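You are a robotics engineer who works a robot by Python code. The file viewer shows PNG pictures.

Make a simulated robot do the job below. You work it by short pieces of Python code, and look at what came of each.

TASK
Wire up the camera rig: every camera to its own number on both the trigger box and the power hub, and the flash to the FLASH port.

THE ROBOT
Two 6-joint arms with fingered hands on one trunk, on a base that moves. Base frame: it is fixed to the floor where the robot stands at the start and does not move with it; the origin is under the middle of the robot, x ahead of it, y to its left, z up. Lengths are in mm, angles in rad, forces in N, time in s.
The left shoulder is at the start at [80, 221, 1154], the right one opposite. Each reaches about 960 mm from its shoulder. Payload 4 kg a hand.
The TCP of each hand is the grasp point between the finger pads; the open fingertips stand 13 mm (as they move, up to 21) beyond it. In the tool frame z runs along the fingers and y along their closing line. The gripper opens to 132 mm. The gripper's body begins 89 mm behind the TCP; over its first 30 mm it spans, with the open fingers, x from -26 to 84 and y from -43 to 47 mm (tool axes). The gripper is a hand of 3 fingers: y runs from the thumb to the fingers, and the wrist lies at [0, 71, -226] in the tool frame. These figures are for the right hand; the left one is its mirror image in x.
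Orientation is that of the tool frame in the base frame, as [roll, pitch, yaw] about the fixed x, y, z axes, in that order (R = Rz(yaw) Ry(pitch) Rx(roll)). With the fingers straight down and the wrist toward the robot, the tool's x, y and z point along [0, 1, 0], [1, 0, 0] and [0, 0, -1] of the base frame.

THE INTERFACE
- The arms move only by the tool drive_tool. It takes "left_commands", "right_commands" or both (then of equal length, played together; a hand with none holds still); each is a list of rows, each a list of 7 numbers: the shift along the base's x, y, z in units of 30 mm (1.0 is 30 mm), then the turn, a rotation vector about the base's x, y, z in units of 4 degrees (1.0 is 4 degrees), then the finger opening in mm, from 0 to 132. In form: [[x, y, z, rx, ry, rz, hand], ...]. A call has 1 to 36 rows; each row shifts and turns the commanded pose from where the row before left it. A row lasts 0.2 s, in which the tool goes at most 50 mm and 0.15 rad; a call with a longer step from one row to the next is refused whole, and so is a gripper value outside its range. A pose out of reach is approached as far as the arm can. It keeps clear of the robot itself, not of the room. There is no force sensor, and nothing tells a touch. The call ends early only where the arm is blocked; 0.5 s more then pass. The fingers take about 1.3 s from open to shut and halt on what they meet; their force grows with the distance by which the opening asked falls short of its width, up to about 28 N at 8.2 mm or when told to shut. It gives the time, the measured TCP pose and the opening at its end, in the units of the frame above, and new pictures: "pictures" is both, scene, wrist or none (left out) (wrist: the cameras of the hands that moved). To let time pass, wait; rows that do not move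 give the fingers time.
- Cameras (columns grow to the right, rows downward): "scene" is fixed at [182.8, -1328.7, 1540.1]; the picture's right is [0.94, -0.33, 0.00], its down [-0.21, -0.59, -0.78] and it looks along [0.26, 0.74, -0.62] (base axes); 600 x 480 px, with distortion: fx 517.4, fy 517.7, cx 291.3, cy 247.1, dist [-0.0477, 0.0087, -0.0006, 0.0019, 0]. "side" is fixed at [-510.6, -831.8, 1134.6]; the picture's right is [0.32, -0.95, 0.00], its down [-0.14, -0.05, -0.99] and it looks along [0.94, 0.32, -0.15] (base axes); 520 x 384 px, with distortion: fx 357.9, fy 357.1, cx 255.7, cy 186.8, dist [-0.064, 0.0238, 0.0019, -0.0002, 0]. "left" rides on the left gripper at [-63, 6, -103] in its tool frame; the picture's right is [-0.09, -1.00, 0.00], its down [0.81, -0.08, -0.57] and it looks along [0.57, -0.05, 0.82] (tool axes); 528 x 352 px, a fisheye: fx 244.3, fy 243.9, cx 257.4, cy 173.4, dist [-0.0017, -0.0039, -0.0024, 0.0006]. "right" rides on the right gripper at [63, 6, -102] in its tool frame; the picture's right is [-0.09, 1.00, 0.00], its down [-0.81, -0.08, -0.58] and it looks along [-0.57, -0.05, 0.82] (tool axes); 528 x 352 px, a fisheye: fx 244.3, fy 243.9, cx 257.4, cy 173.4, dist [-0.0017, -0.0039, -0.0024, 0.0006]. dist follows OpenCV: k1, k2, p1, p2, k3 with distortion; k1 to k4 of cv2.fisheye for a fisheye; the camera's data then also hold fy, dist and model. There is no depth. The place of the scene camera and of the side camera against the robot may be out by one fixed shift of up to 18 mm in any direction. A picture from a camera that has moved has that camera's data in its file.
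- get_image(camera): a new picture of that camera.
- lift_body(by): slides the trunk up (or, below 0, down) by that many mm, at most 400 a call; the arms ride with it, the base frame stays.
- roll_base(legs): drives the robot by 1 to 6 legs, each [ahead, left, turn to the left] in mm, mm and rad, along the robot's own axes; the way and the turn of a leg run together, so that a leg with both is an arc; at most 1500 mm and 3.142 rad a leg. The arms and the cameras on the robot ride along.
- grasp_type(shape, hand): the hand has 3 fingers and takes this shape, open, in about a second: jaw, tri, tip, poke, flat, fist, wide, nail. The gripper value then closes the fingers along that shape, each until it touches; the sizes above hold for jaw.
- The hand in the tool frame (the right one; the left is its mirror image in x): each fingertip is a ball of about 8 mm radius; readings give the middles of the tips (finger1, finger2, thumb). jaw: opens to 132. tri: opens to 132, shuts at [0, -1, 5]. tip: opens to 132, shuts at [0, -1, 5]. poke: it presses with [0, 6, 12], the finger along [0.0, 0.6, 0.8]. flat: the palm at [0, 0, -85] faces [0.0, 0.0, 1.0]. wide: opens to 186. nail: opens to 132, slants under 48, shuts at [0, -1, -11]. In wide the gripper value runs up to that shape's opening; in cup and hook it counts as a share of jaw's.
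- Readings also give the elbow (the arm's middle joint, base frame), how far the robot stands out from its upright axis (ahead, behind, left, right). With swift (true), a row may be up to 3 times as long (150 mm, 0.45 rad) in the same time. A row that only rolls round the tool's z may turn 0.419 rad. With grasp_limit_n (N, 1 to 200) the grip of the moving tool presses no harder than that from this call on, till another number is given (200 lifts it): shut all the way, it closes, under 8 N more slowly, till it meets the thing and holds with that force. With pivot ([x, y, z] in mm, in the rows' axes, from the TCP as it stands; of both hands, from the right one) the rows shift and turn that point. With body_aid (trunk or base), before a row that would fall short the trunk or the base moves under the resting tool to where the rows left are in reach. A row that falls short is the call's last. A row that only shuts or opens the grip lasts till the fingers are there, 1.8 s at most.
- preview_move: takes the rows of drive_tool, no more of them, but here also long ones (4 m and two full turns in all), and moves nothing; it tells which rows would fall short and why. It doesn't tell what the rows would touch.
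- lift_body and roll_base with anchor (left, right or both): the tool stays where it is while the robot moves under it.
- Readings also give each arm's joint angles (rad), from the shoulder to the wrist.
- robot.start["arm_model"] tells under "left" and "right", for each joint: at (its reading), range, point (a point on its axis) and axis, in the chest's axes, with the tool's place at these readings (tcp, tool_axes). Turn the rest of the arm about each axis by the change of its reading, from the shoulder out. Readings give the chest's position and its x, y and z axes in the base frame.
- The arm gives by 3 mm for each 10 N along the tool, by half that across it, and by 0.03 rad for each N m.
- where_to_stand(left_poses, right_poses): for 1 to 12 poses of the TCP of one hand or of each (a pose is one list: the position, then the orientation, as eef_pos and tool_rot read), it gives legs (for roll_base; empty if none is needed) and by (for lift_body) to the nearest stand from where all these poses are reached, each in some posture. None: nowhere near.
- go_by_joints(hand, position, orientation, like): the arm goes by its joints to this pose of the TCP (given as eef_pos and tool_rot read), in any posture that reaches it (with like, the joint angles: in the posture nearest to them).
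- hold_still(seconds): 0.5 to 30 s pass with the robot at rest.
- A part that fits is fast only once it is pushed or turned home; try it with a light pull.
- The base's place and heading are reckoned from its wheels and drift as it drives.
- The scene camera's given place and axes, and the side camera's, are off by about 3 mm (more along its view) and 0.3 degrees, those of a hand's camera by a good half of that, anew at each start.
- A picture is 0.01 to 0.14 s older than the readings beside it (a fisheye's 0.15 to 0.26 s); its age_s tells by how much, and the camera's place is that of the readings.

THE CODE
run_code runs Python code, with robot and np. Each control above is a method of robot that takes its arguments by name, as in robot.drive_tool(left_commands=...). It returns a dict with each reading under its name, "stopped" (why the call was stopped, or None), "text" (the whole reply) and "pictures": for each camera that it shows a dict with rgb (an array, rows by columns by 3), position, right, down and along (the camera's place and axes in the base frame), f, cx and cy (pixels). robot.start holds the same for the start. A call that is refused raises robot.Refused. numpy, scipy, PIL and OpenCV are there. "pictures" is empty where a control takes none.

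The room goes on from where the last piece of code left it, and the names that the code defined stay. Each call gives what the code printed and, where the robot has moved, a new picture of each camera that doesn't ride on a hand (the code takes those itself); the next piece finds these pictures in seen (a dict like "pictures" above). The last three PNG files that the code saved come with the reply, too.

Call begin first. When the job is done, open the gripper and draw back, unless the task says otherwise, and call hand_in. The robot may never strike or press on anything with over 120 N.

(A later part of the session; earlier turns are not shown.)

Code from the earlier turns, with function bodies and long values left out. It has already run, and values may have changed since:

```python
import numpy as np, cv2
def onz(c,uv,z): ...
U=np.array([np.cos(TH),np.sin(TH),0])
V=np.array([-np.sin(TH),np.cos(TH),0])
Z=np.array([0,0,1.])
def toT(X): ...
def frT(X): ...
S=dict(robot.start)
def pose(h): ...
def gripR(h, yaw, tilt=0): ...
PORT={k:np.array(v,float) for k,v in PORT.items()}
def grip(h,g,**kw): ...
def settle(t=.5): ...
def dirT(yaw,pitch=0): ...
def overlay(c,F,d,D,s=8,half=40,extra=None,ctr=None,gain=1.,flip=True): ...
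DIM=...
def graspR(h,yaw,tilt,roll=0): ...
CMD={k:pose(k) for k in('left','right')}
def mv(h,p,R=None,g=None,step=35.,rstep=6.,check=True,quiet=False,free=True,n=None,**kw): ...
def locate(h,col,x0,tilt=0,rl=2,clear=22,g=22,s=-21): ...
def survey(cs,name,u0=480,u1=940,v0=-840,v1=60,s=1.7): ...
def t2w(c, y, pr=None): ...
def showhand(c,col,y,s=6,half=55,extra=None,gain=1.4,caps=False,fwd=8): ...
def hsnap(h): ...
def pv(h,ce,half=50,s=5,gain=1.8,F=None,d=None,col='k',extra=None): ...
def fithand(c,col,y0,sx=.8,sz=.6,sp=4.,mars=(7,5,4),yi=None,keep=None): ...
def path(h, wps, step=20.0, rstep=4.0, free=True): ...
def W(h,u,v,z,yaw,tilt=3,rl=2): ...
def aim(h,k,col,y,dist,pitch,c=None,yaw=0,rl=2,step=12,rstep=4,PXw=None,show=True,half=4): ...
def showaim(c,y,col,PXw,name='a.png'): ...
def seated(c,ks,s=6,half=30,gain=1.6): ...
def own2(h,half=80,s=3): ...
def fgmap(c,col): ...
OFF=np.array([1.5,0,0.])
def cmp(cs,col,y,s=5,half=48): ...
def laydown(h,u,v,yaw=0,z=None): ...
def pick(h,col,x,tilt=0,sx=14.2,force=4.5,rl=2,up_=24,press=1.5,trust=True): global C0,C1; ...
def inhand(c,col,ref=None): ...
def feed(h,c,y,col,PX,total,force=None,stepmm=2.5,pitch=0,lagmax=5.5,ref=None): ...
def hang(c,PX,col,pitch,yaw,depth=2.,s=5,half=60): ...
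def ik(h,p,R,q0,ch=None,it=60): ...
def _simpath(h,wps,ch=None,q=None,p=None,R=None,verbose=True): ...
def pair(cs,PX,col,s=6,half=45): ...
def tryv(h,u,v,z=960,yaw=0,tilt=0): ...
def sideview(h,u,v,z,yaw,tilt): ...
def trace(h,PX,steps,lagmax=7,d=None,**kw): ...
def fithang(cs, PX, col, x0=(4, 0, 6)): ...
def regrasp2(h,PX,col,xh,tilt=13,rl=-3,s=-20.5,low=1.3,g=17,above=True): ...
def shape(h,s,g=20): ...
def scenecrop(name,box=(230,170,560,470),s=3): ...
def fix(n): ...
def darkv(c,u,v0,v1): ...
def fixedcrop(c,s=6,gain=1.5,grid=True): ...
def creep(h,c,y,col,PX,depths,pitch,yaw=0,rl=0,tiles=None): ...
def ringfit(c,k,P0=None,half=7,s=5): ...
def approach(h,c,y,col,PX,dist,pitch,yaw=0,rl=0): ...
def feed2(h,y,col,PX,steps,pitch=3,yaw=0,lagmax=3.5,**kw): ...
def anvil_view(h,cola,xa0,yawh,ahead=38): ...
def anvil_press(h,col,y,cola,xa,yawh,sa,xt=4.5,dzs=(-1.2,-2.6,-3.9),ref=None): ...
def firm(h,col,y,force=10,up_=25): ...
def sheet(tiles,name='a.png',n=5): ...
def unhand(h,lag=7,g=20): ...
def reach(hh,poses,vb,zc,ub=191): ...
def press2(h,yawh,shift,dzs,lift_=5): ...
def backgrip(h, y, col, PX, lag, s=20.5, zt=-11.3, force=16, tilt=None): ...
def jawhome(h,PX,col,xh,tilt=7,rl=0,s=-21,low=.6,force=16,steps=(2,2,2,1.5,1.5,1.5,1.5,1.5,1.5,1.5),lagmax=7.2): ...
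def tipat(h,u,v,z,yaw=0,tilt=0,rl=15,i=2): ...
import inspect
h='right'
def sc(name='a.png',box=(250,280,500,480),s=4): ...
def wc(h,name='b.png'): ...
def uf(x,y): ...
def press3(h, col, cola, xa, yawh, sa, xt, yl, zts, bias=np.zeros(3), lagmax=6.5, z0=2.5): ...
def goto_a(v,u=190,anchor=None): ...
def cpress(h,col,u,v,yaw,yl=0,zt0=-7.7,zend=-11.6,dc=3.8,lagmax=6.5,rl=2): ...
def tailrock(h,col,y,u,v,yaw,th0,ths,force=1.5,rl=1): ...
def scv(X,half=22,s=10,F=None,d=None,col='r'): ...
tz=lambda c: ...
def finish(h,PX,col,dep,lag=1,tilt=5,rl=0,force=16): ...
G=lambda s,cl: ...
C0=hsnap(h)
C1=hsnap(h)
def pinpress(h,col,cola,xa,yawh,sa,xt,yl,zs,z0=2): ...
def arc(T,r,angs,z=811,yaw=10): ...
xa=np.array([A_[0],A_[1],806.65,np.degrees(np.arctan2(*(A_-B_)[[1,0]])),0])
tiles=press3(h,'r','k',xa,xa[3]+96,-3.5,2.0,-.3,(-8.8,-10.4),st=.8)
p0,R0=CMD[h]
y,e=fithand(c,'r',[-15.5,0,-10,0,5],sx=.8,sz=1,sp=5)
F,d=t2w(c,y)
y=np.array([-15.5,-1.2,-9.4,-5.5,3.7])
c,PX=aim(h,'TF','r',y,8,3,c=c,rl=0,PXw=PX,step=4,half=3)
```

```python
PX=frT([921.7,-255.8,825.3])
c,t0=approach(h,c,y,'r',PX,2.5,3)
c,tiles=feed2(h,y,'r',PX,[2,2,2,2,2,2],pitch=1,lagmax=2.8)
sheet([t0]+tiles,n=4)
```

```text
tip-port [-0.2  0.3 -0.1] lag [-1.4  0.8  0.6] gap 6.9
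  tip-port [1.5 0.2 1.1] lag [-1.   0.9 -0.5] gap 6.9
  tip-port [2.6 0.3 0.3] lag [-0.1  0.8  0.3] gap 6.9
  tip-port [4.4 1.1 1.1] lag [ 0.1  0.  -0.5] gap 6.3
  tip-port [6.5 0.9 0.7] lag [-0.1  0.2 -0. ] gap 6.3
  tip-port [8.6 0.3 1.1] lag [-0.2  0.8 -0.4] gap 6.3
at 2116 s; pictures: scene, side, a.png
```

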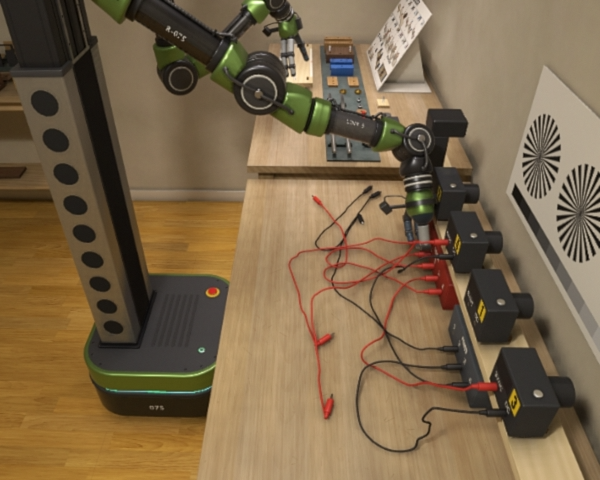

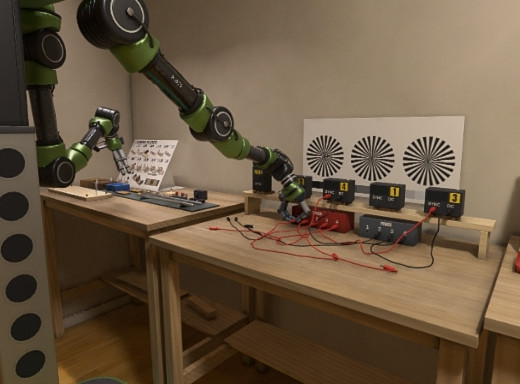

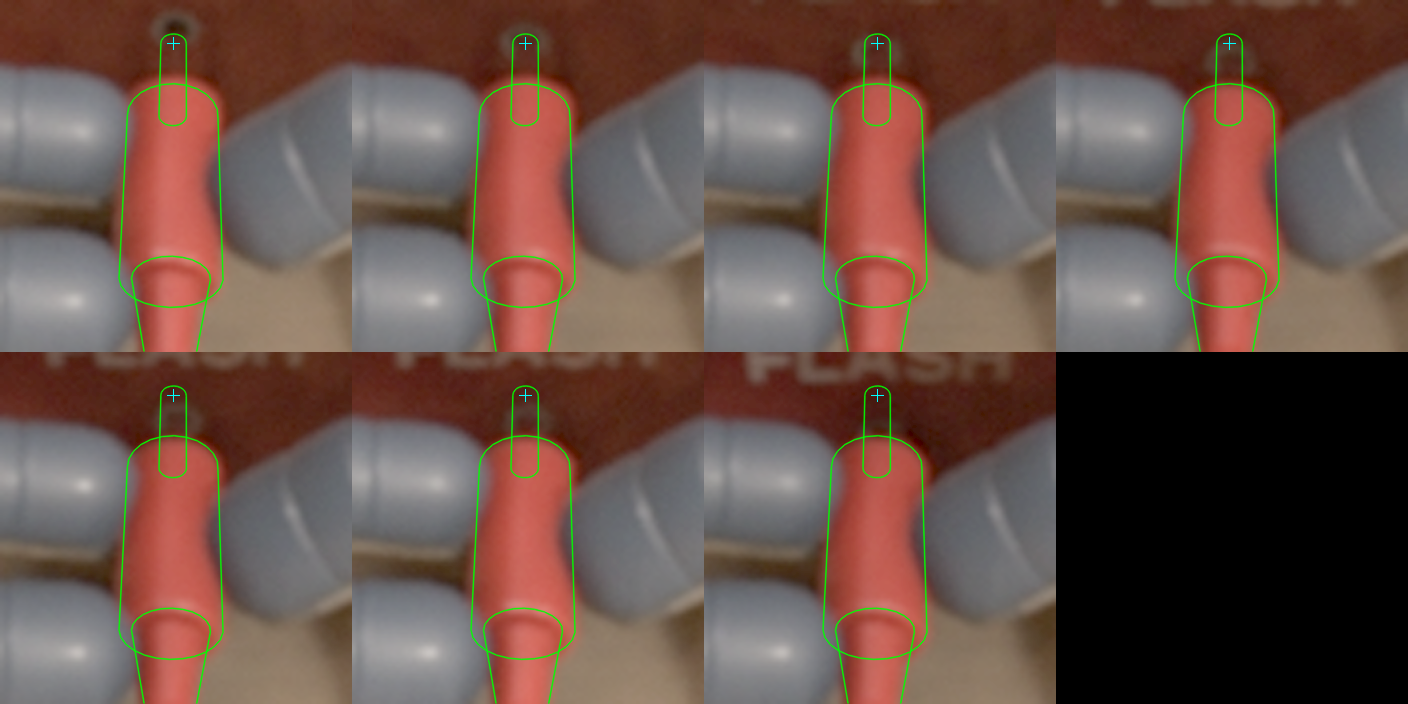

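```python
xh,t=finish(h,PX,'r',8.5)
c=hsnap(h);d=dirT(0,4);t=overlay(c,PX-d*5.5,d,DIM['r'],s=4,half=55,gain=1.7,extra=[PX])
lag,tiles=jawhome(h,PX,'r',[8.5,0,4],tilt=7);sheet([t]+tiles)
```

```text
path end [ 877.25 -257.09  852.7 ] gap 19.1 t 2119.8
hang depth,yaw,pitch,dv,dz [13.65 -3.21 31.98  0.27 -0.86] 0.37
path end [ 896.71 -256.29  826.2 ] gap 20.2 t 2126.4
  regrasp err [0.53 0.06 0.08] cmd-pose [-1.05  1.07 -0.45]
  gap 5.8 [[11.8, 9.3, 3.3], [-12.3, 11.8, 4.3], [-0.3, -11.1, 3.6]]
  cmd -25.5 tcp -26.9 lag [1.4 0.3 1.1] gap 5.9
  cmd -23.5 tcp -26.6 lag [3.1 0.3 1.2] gap 5.9
  cmd -21.5 tcp -25.9 lag [4.4 0.  1.2] gap 5.9
  cmd -20.0 tcp -25.9 lag [5.9 0.9 1.6] gap 5.8
  cmd -18.5 tcp -25.6 lag [7.1 0.5 2.9] gap 5.8
  cmd -17.0 tcp -24.3 lag [7.3 1.5 2.3] gap 5.8
  gap 5.8 [[11.8, 10.0, 4.8], [-11.8, 11.7, 6.7], [-1.1, -10.4, 4.2]]
at 2137 s; pictures: scene, side, a.png
```

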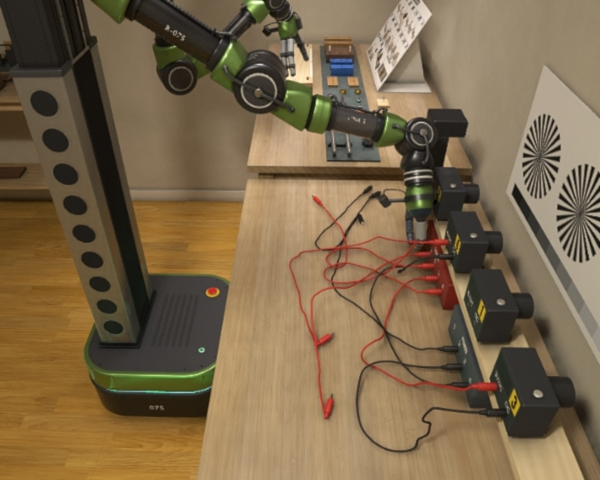

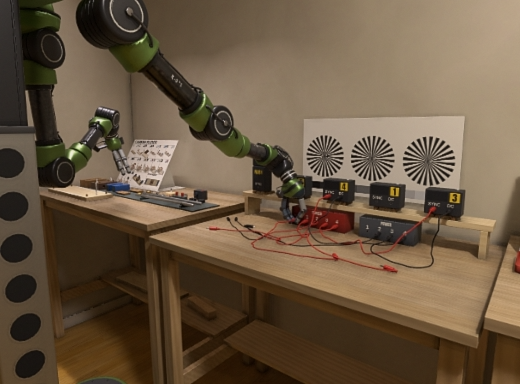

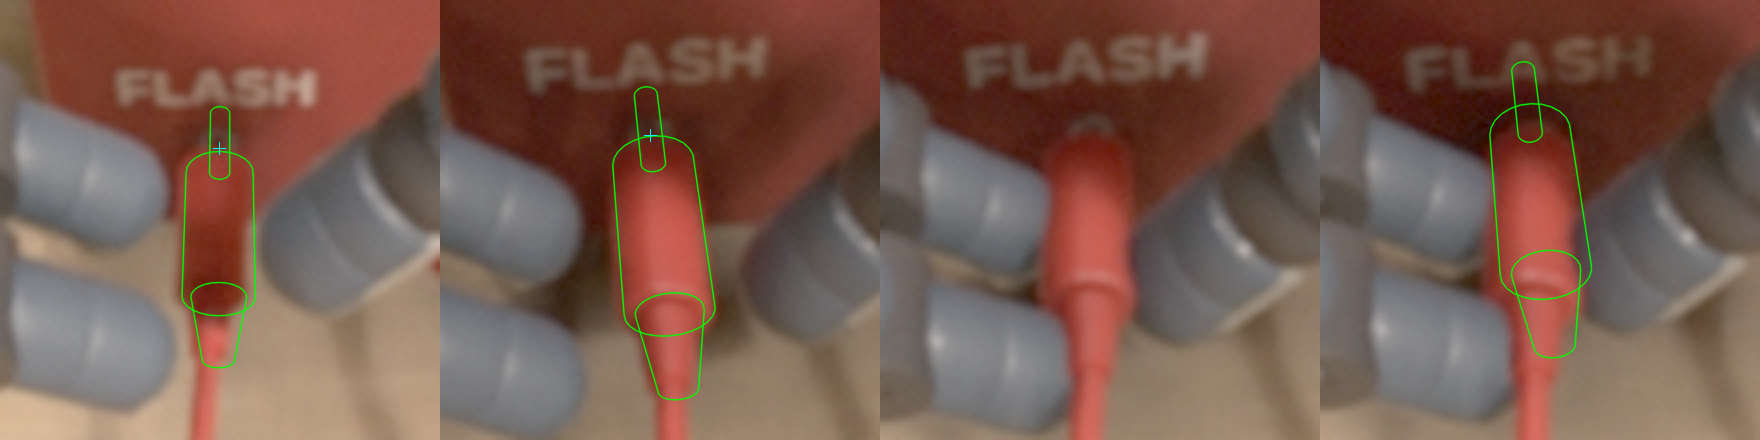

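```python
p,R=CMD[h];mv(h,p-U*4.5,R,step=2,free=False,quiet=True,check=False);mv(h,p-U*4.5-Z*3.5,R,step=1.5,free=False,quiet=True,check=False);settle()
t1=pv(h,PX-U*16,half=55,s=4,F=PX,d=U,col='r');print(toT(pose(h)[0]-PX),toT(CMD[h][0]-PX))
lag=trace(h,PX,[1.5]*8,lagmax=7.2);settle();t2=pv(h,PX-U*16,half=55,s=4,F=PX,d=U,col='r');sheet([t1,t2])
```

```text
gap 5.8 [[12.3, 9.7, 4.0], [-11.8, 11.7, 6.7], [-1.1, -10.4, 4.2]]
[-23.34   1.95   0.1 ] [-21.5    1.64  -0.01]
  cmd -20.0 tcp -23.1 lag [ 3.  -0.1 -0.1] gap 5.8
  cmd -18.5 tcp -22.9 lag [4.4 0.6 0.4] gap 5.9
  cmd -17.0 tcp -22.0 lag [5.  1.  1.1] gap 5.9
  cmd -15.5 tcp -21.5 lag [6.  2.8 3.5] gap 5.8
  cmd -14.0 tcp -19.9 lag [5.9 1.8 2.8] gap 5.7
  cmd -12.5 tcp -17.4 lag [4.9 2.8 6.7] gap 3.8
  cmd -11.0 tcp -16.9 lag [5.9 3.  6.8] gap 3.8
  cmd -9.5 tcp -16.9 lag [7.4 2.9 6.8] gap 3.8
  gap 3.8 [[11.9, 6.4, 2.6], [-12.1, 8.3, 5.1], [0.4, -7.4, 2.4]]
at 2146 s; pictures: scene, side, a.png
```

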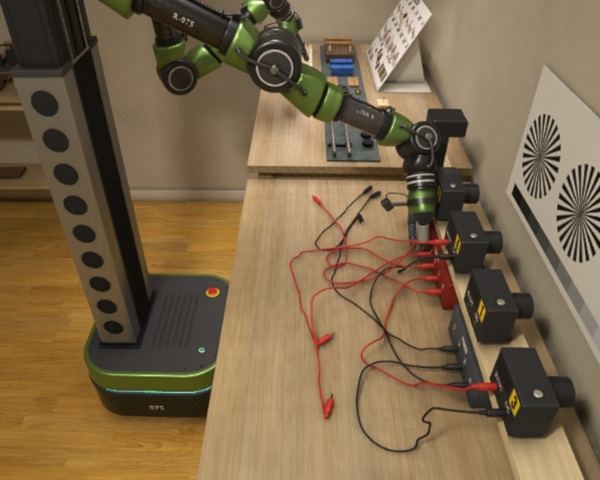

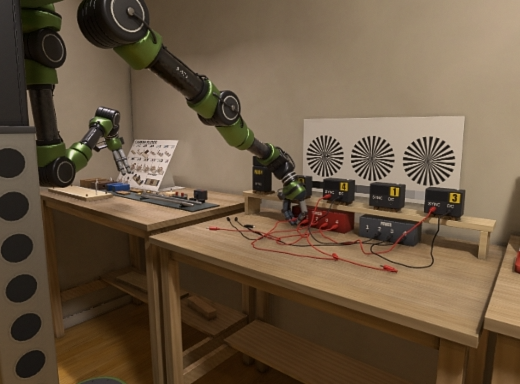

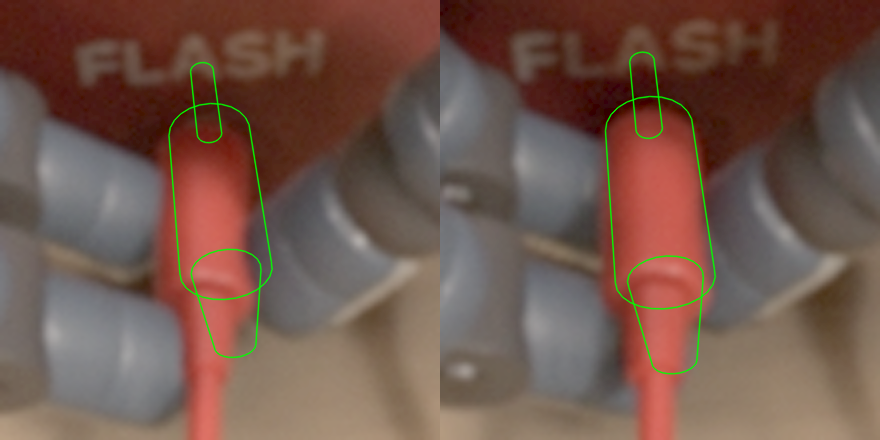

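```python
p,R=CMD[h];mv(h,p-U*4-Z*3,R,step=2,free=False,quiet=True,check=False);grip(h,0,grasp_limit_n=1);mv(h,p-U*8-Z*3,R,step=2,free=False,quiet=True,check=False);grip(h,22,grasp_limit_n=200)
p,R=CMD[h];path(h,[(p-U*4+Z*14,R),(p-U*22+Z*34,R)],step=10);settle();c1=hsnap(h)
p,R=CMD[h];mv(h,p-U*25+V*40+Z*5,graspR(h,-25,7,0),g=70,quiet=True);settle();c2=hsnap(h)
sheet([overlay(cc,PX,U,DIM['r'],s=6,half=36,gain=1.8) for cc in (c1,c2)]+[overlay(c2,None,U,DIM['r'],s=6,half=36,gain=1.8,ctr=PX-U*10)])
s_=sc('b.png',box=(385,215,455,285),s=9)
```

```text
path end [ 881.09 -252.54  859.2 ] gap 22.1 t 2152.3
at 2155 s; pictures: scene, side, a.png, b.png
```

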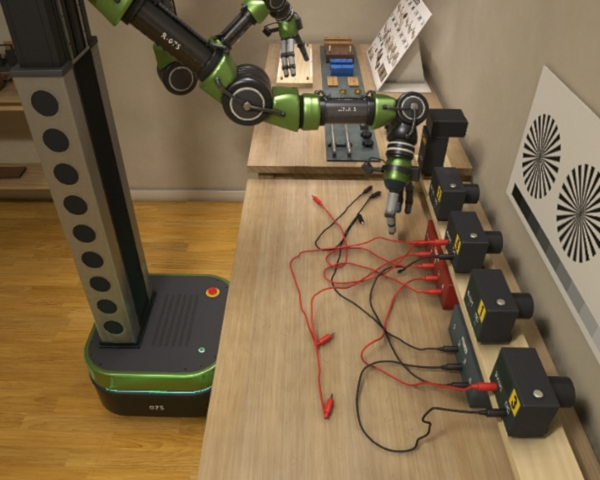

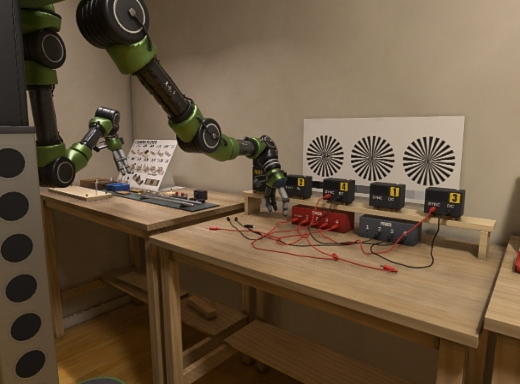

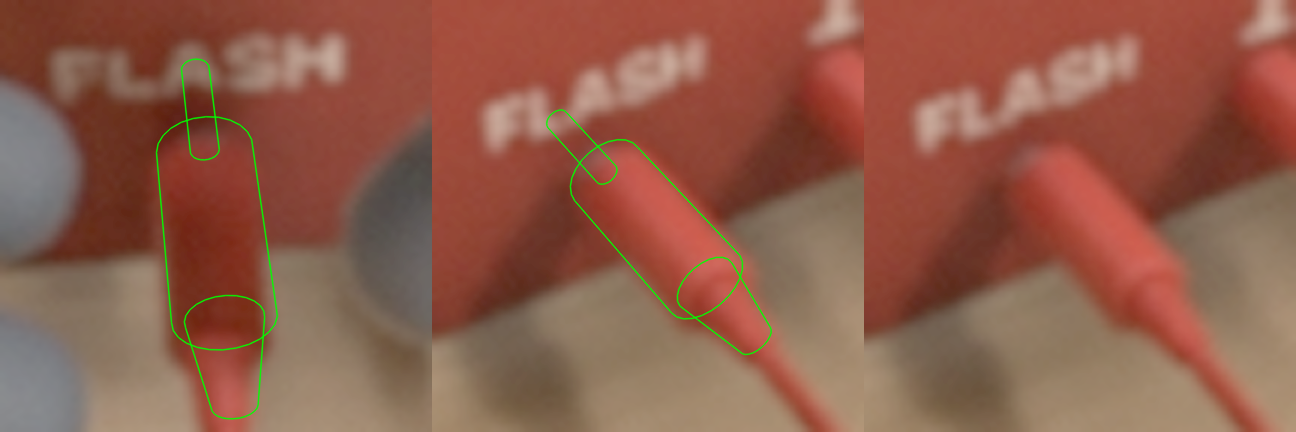

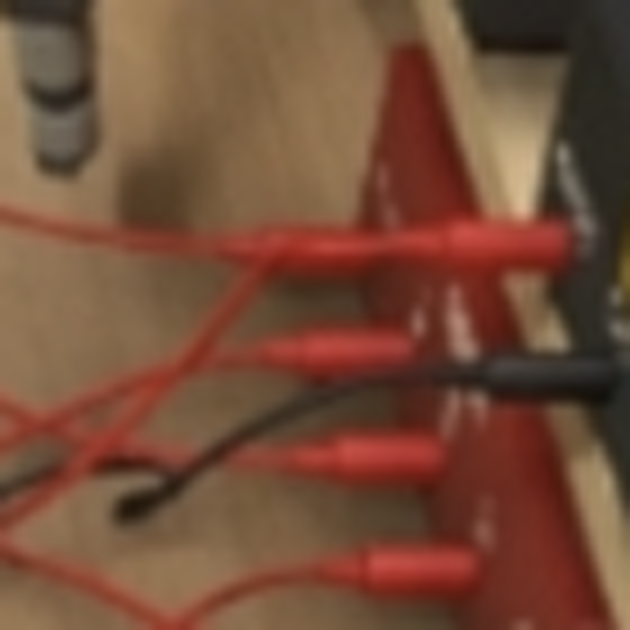

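```python
mv(h,PX-U*45+Z*38,graspR(h,0,7,0),g=20,quiet=True)
if S[h+'_finger_gap']>23: grip(h,20)
lag,tiles=jawhome(h,PX,'r',[11,0,0],tilt=7,low=-.2,s=-21.5,steps=(2,2,1.5,1.5,1.5,1.5,1.5,1.5));sheet(tiles)
```

```text
path end [ 895.87 -256.6   831.9 ] gap 20.2 t 2158.4
  regrasp err [-0.32 -1.13 -0.57] cmd-pose [0.17 1.6  0.58]
  gap 7.9 [[12.6, 9.4, 4.7], [-11.8, 10.6, 4.9], [0.1, -10.6, 2.5]]
  cmd -23.2 tcp -24.0 lag [ 0.8  0.8 -0.3] gap 7.9
  cmd -21.2 tcp -24.1 lag [ 2.9 -0.5  1.7] gap 7.8
  cmd -19.7 tcp -22.9 lag [3.2 0.5 2.2] gap 7.9
  cmd -18.2 tcp -21.8 lag [3.6 0.4 1. ] gap 8.1
  cmd -16.7 tcp -20.2 lag [3.5 1.2 1. ] gap 8.1
  cmd -15.2 tcp -19.8 lag [4.6 1.2 1.2] gap 8.1
  cmd -13.7 tcp -18.6 lag [4.9 1.  1.4] gap 8.1
  cmd -12.2 tcp -18.2 lag [6.  1.  1.6] gap 8.1
  gap 8.1 [[12.6, 9.4, 4.7], [-12.0, 12.4, 5.3], [0.1, -10.6, 2.5]]
at 2169 s; pictures: scene, side, a.png
```

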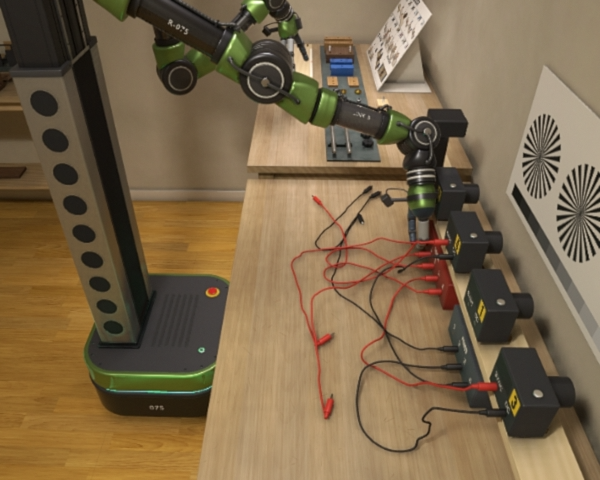

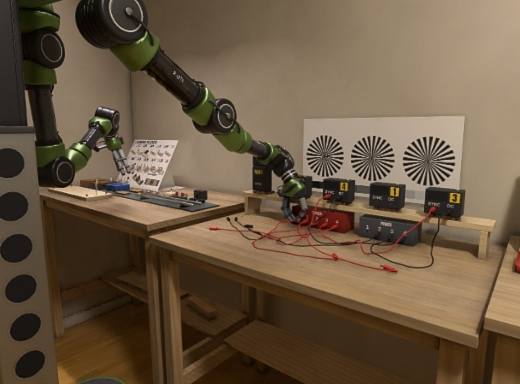

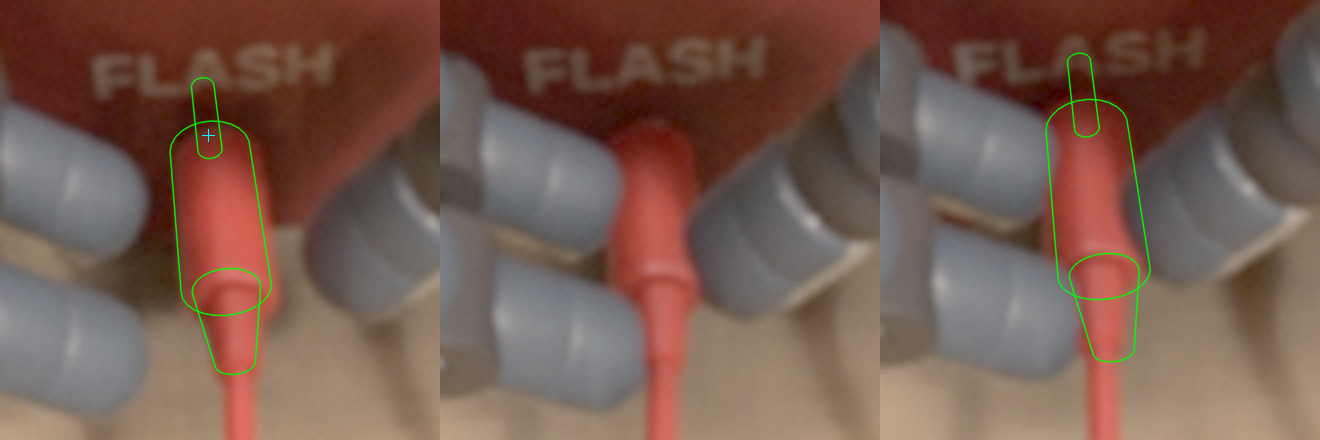

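```python
lag=trace(h,PX,[1.5],lagmax=7.2);unhand(h,lag=7);settle();c1=hsnap(h)
p,R=CMD[h];mv(h,p-U*20+V*40+Z*0,graspR(h,-25,7,0),g=70,quiet=True);settle();c2=hsnap(h)
sheet([overlay(cc,PX,U,DIM['r'],s=6,half=36,gain=1.8) for cc in (c1,c2)]+seated(c2,['T1'],s=6,half=36,gain=1.8)+[overlay(c2,None,U,DIM['r'],s=6,half=36,gain=1.8,ctr=PX-U*10-V*15)])
```

```text
cmd -10.7 tcp -17.6 lag [6.9 1.5 2.1] gap 8.2
path end [ 874.13 -255.05  866.4 ] gap 19.7 t 2176.3
at 2179 s; pictures: scene, side, a.png
```

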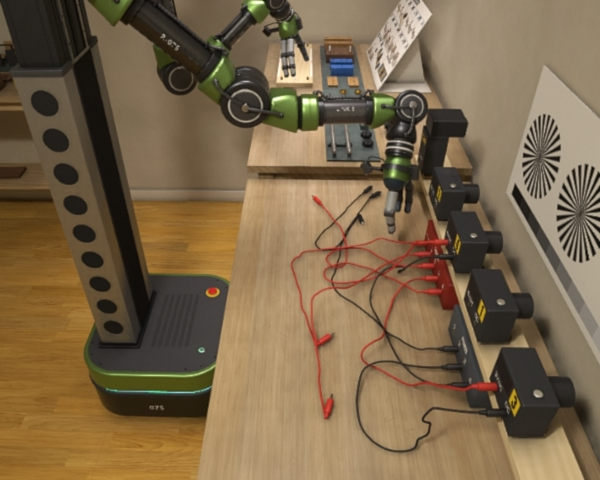

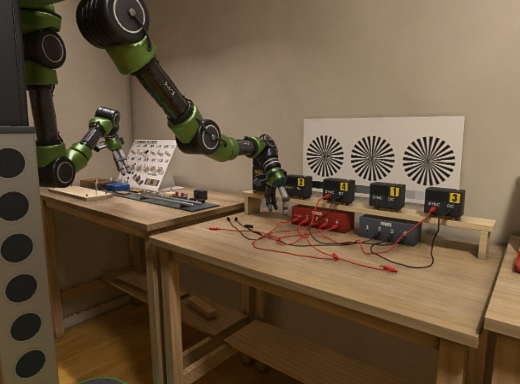

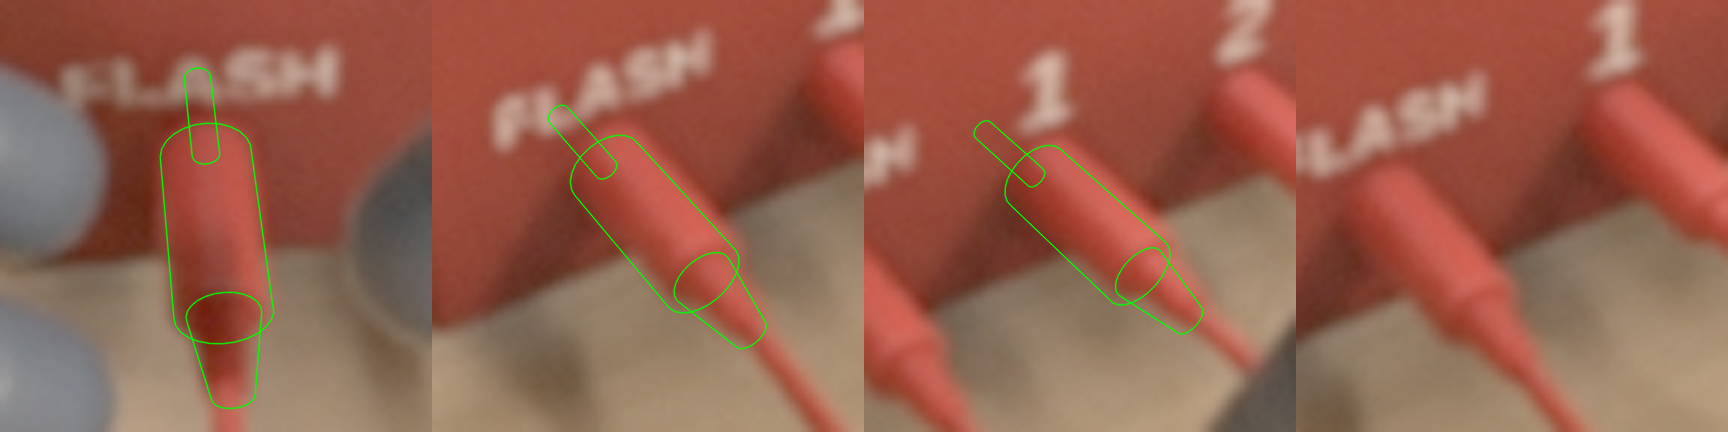

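```python
mv(h,frT([780,-200,900]),gripR(h,0,8),quiet=True);shape(h,'nail',132)
cs=[]
tryv(h,770,-190,890,0,0);tryv(h,670,-230,880,10,0);tryv(h,790,-60,880,30,0);tryv(h,680,-70,870,60,0)
survey(cs,'a.png',u0=560,u1=930,v0=-420,v1=70,s=2.6)
for vb in (35,-40,-100,-150):
    print(vb,reach('right',[(677,-55,799,120,0,2),(677,-55,830,120,0,2),(783,-147,808,18,0,1),(900,-215,918,0,3,0)],vb,1400,172))
```

```text
35 [-1, -1, 0.5, 0.4]
-40 [-1, -1, 0.45, 0.36]
-100 [-1, -1, 0.42, 0.36]
-150 [0.01, 0.0, 0.43, -1]
at 2191 s; pictures: scene, side, a.png
```

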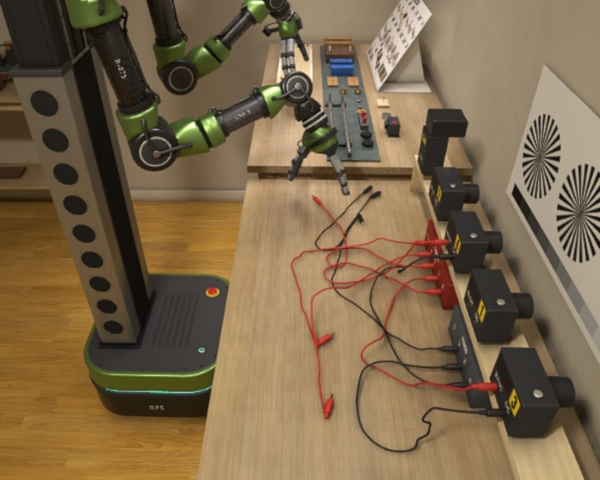

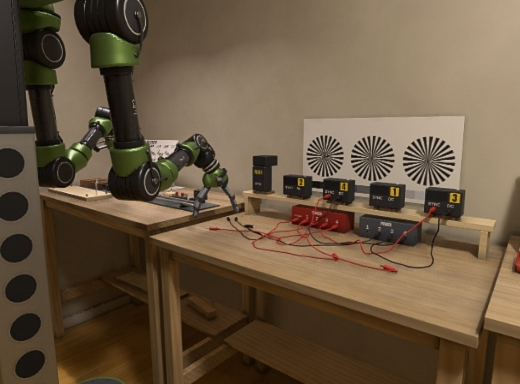

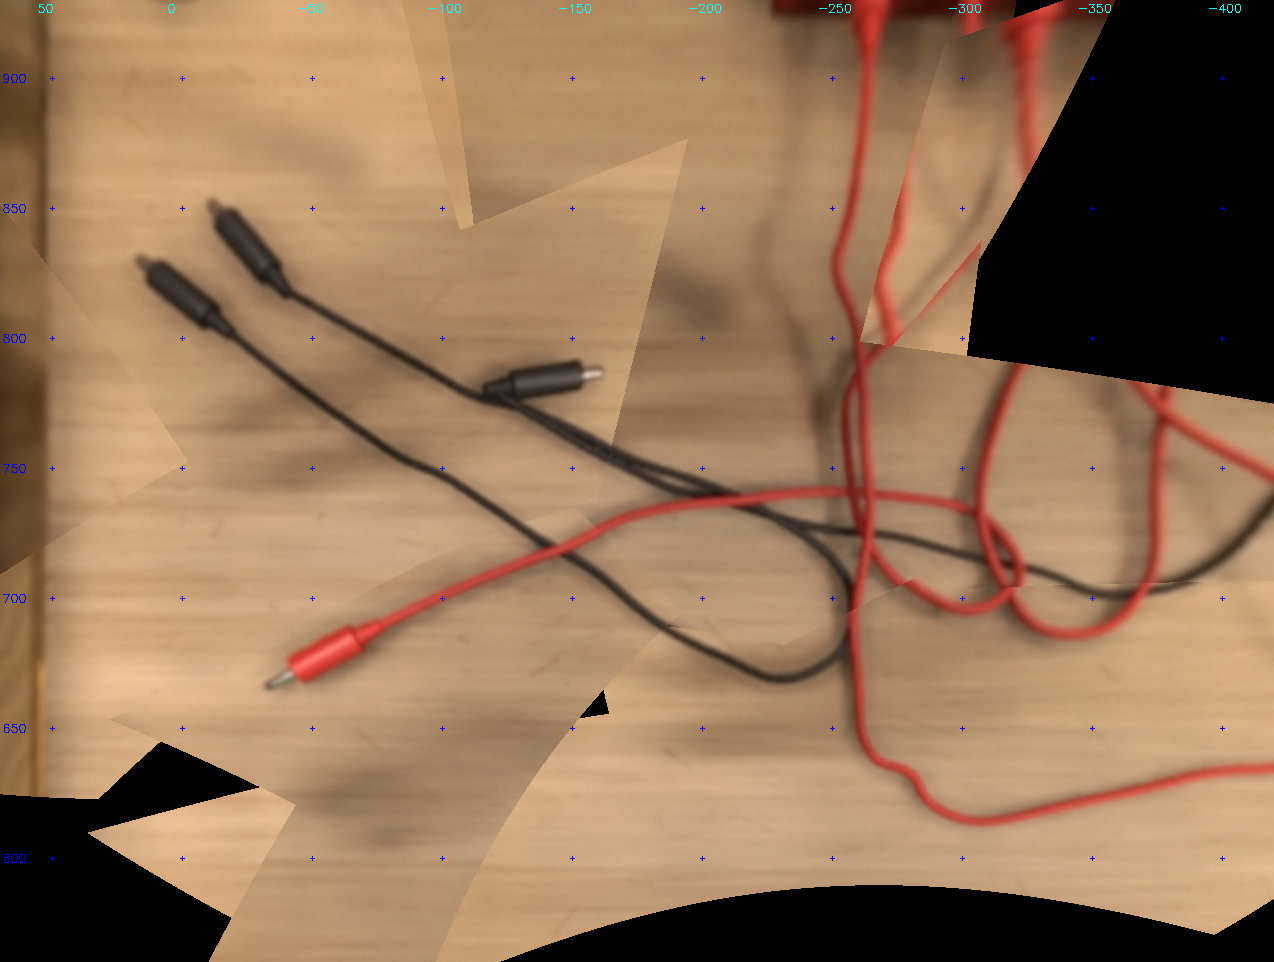

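```python
for vb in (-200,-250,-300,-350):
    for zc in (1400,1340):
        print(vb,zc,reach('right',[(677,-55,799,118,0,2),(677,-55,830,118,0,2),(700,-80,830,80,0,1),(720,-120,830,50,0,1)],vb,zc,172))
```

```text
-200 1400 [0.16, 0.14, 0.76, 0.52]
-200 1340 [0.13, 0.11, 0.62, 0.38]
-250 1400 [0.26, 0.24, 0.78, 0.53]
-250 1340 [0.21, 0.19, 0.63, 0.39]
-300 1400 [0.37, 0.33, 0.82, 0.59]
-300 1340 [0.3, 0.28, 0.67, 0.42]
-350 1400 [0.42, 0.45, 0.34, -1]
-350 1340 [0.4, 0.36, 0.74, 0.51]
at 2191 s; pictures: none, as the robot has not moved
```

```python
mv(h,frT([660,-100,900]),gripR(h,60,5),g=18,quiet=True)
r=goto_a(-240,170,anchor='right')
if S[h+'_finger_gap']>21: grip(h,18)
x,t=locate(h,'r',[672,-40,118],g=18,s=-15,clear=24)
x,t=locate(h,'r',[x[0],x[1],x[3]],g=18,s=-15,clear=14)
sheet([t],'b.png')
y=pick(h,'r',x,sx=14.0);REF=(C1,y)
sheet([fixedcrop(C0,s=4),fixedcrop(C1,s=4)])
```

```text
base None [ 168.52 -232.9 ] 0.2599982728557768 [658.16 -96.29 899.9 ] [620.55 166.05 989.2 ] 1400.2
plug [670.64 -40.81 806.73 118.87  -0.01] 0.25
plug [671.26 -41.77 806.72 118.62  -0.02] 0.24
right at [677.43 -54.33 798.9 ] err [0.14 0.68 2.52] [-0.01 -0.22  0.28] gap 17.6 t 2203.8
[[12.6, 16.4, -10.2], [-12.6, 16.9, -10.2], [0.5, -18.5, -11.0]]
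before closing [-15.61  -0.51  -7.79  -0.34  -0.01] 0.26
path end [677.34 -54.36 799.4 ] gap 17.4 t 2204.7
before closing [-13.67  -0.39  -7.74  -0.06   0.14] 0.22
in hand [-13.82   0.08  -7.87   0.27  -1.36] 0.28 7.6
at 2207 s; pictures: scene, side, b.png, a.png
```

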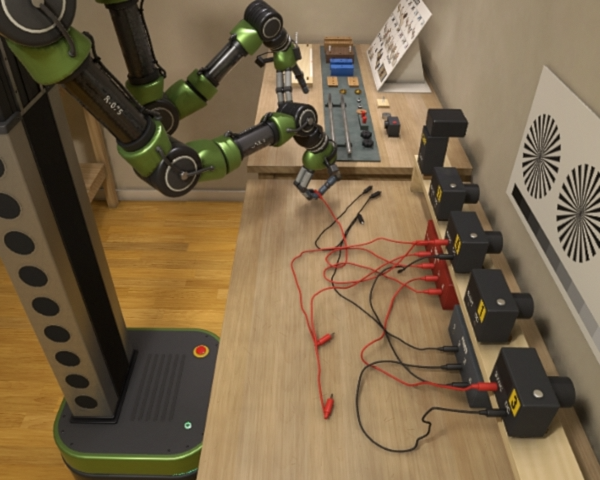

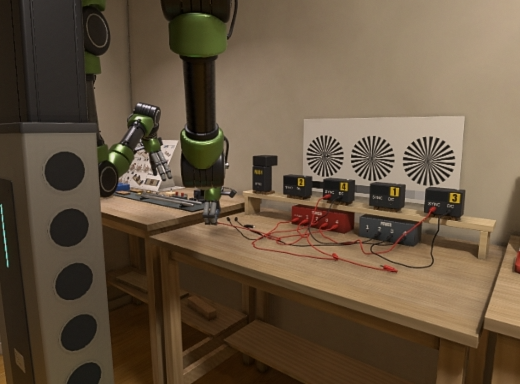

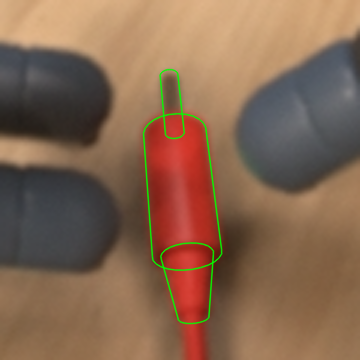

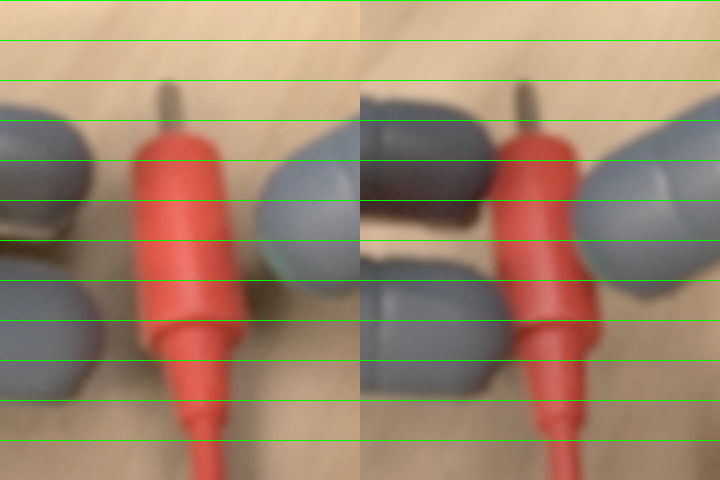

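```python
path(h,[W(h,700,-55,828,90,0,1),W(h,735,-70,832,55,0,1)],step=8,rstep=4);print(S[h+'_finger_gap'])
r=goto_a(30,170,anchor='right');print(S[h+'_finger_gap'])
path(h,[W(h,780,-100,836,25,0,1)],step=8,rstep=4)
xa,t,c=anvil_view(h,'k',[785,-152,-80],14)
sheet([t,fixedcrop(c,s=4)]);c=wc(h)
```

```text
path end [735.44 -70.23 832.6 ] gap 7.5 t 2211.4
7.5
base None [170.79  22.53] 0.08811093431652968 [735.47 -74.6  831.6 ] [621.6 422.2 989.5] 1400.3
7.5
path end [778.87 -99.1  836.5 ] gap 7.5 t 2219.2
anvil [ 774.25 -170.57  806.67 -116.8     0.07] 0.92 gap 7.5
at 2221 s; pictures: scene, side, a.png, b.png
```

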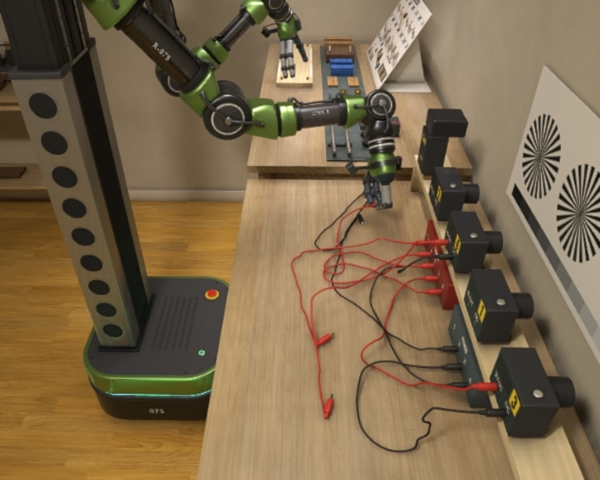

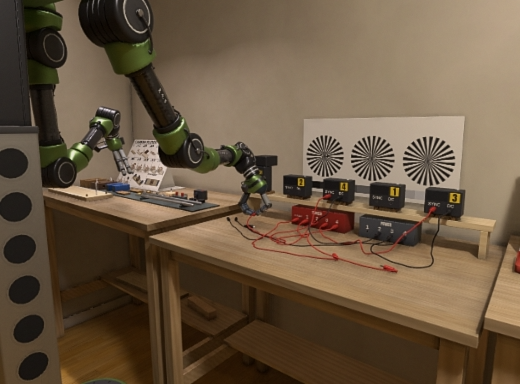

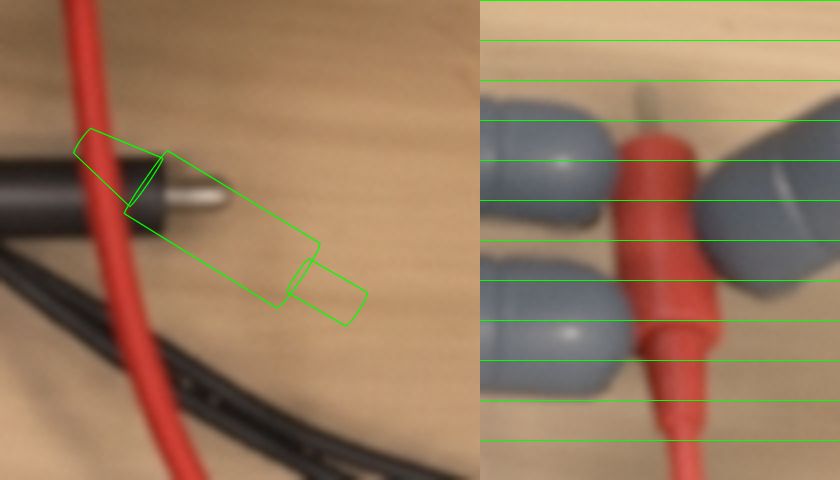

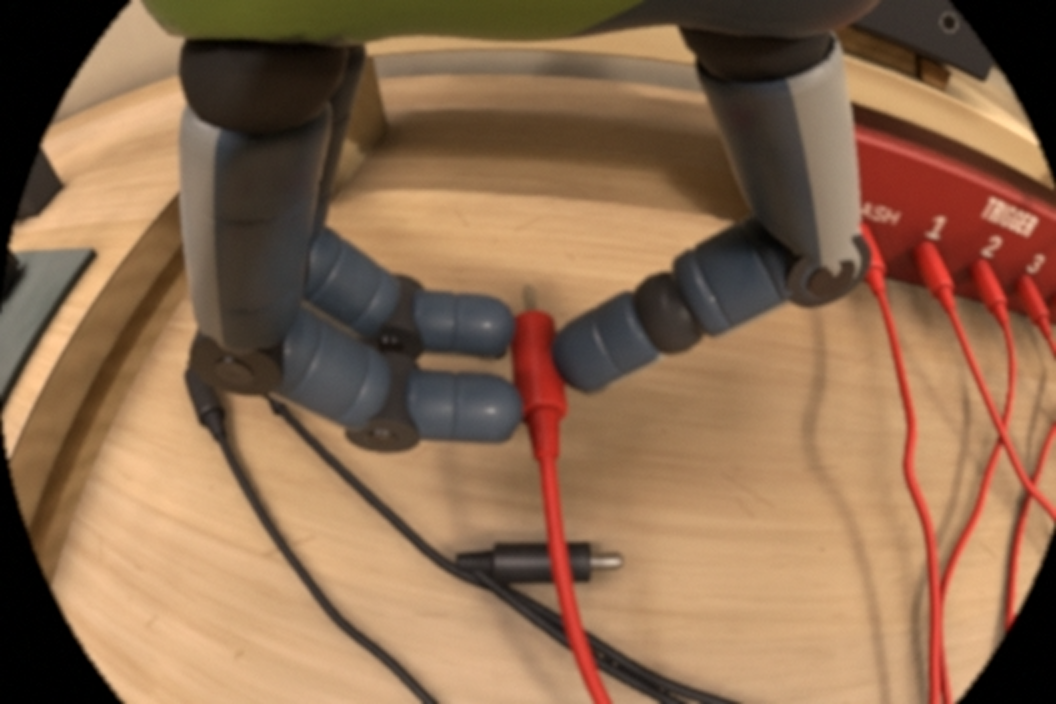

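```python
def manual(c,f,t,z=806.65):
    A_=toT(onz(c,uf(*f),z));B_=toT(onz(c,uf(*t),z));xa=np.array([A_[0],A_[1],z,np.degrees(np.arctan2(*(A_-B_)[[1,0]])),0]);print(xa,np.linalg.norm(A_-B_));return xa
xa=manual(c,(590,562),(457,564))
t=overlay(c,frT(xa[:3]),dirT(xa[3]),DIM['k'],s=4,half=60)
tiles=press3(h,'r','k',xa,xa[3]+94,-3.5,1.4,0,(-7.6,-9.7),st=.8)
sheet([t]+tiles[:1]+tiles[1:][-3:])
```

```text
[ 783.7  -151.15  806.65  -80.03    0.  ] 36.57519479722457
path end [ 784.94 -147.67  812.4 ] gap 7.5 t 2223.0
  hover err [-0.89 -1.5   0.7 ]
  cmd -8.4 zt -7.2 7.4
  cmd -9.2 zt -8.0 7.4
  cmd -10.0 zt -8.3 7.4
  cmd -10.8 zt -8.7 7.4
  cmd -11.6 zt -9.1 8.0
  cmd -12.4 zt -10.2 8.1
at 2231 s; pictures: scene, side, a.png
```

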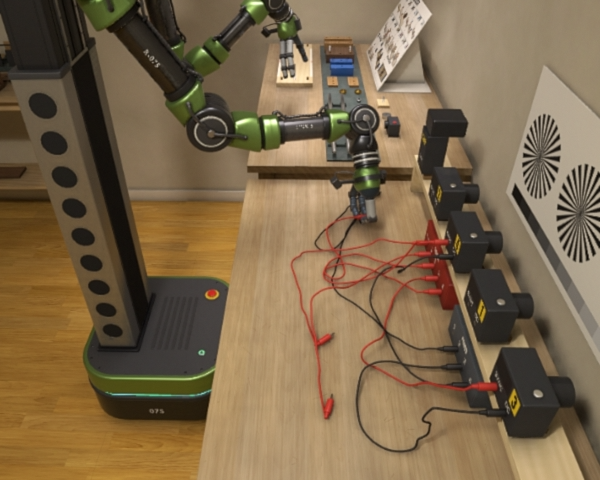

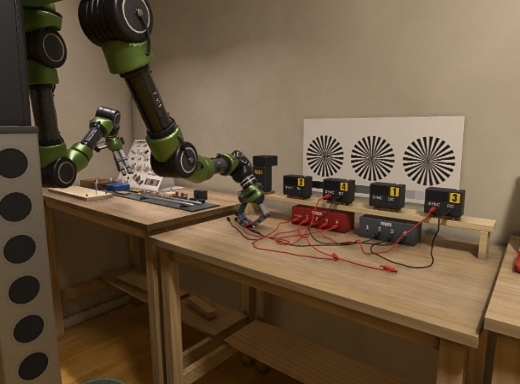

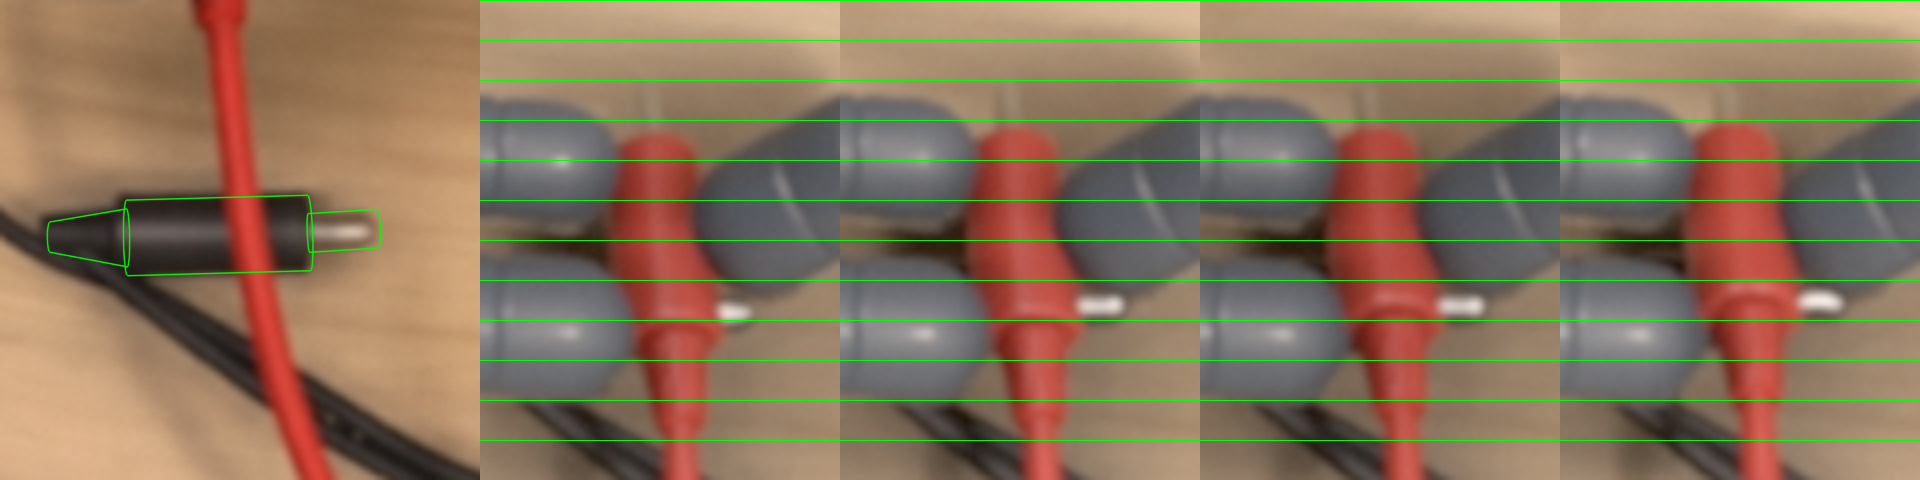

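```python
p0,R0=CMD[h];mv(h,p0+Z*1.5,R0,step=2,free=False,quiet=True);grip(h,0,grasp_limit_n=3.5);mv(h,p0+Z*12,R0,step=4,free=False,quiet=True)
tiles=press3(h,'r','k',xa,xa[3]+86,-3.5,-2.2,0,(-9.4,-10.7),lagmax=4,st=.8)
sheet(tiles[:1]+tiles[1:][-4:])
```

```text
path end [ 780.94 -148.1   811.  ] gap 8.7 t 2234.2
  hover err [-0.04 -0.37 -0.  ]
  cmd -10.2 zt -8.6 8.5
  cmd -11.0 zt -10.2 8.9
  cmd -11.8 zt -10.9 8.9
at 2239 s; pictures: scene, side, a.png
```

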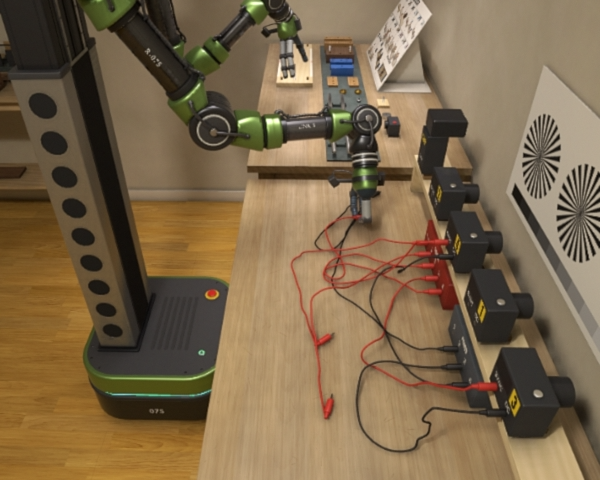

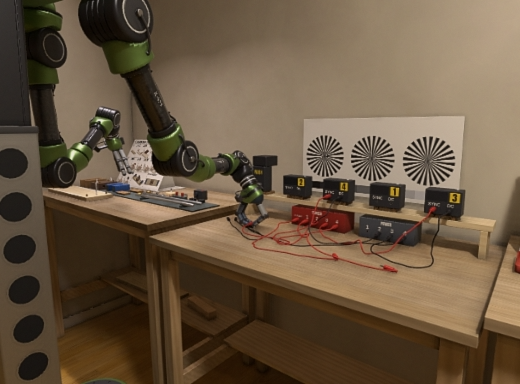

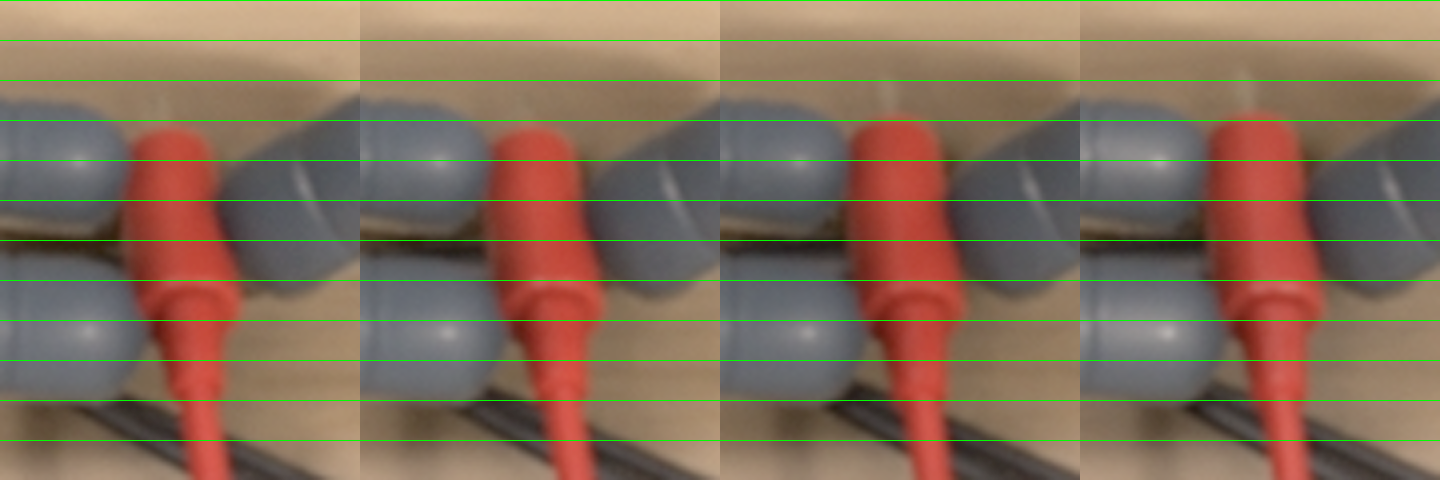

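```python
p0,R0=CMD[h];grip(h,0,grasp_limit_n=4);mv(h,p0+Z*1,R0,step=2,free=False,quiet=True);grip(h,0,grasp_limit_n=9)
mv(h,p0+Z*28,R0,step=6,quiet=True);mv(h,frT([800,-180,880]),graspR(h,0,5,0),step=10,quiet=True);settle();c=hsnap(h)
y,e=fithand(c,'r',[-14.3,0,-10.7,0,4],sx=.8,sz=1,sp=5);print(y,e,S[h+'_finger_gap'],S[h+'_fingertips']);F,d=t2w(c,y);REF=(c,y)
sheet([showhand(c,'r',y,s=4,half=60),fixedcrop(c,s=4),cv2.resize(scv(F-d*10),(480,480))],'b.png')
path(h,[W(h,830,-210,922,0,5,0)],step=10)
c,PX=aim(h,'S2','r',y,28,1,rl=0,half=8)
showaim(c,y,'r',PX)
```

```text
[-15.99   0.27  -8.02   0.55   2.45] 0.21296332642995136 8.1 [[11.9, 12.8, -10.8], [-11.8, 11.7, -10.8], [-0.3, -12.1, -13.0]]
path end [ 829.8  -210.72  922.6 ] gap 8.1 t 2246.2
port S2 [ 922.33 -213.76  928.69] score 0.92 shift [0.3  0.99 0.19]
  tip to port: along 26.7, left 0.3, up -0.5 gap 7.8
at 2248 s; pictures: scene, side, b.png, a.png
```

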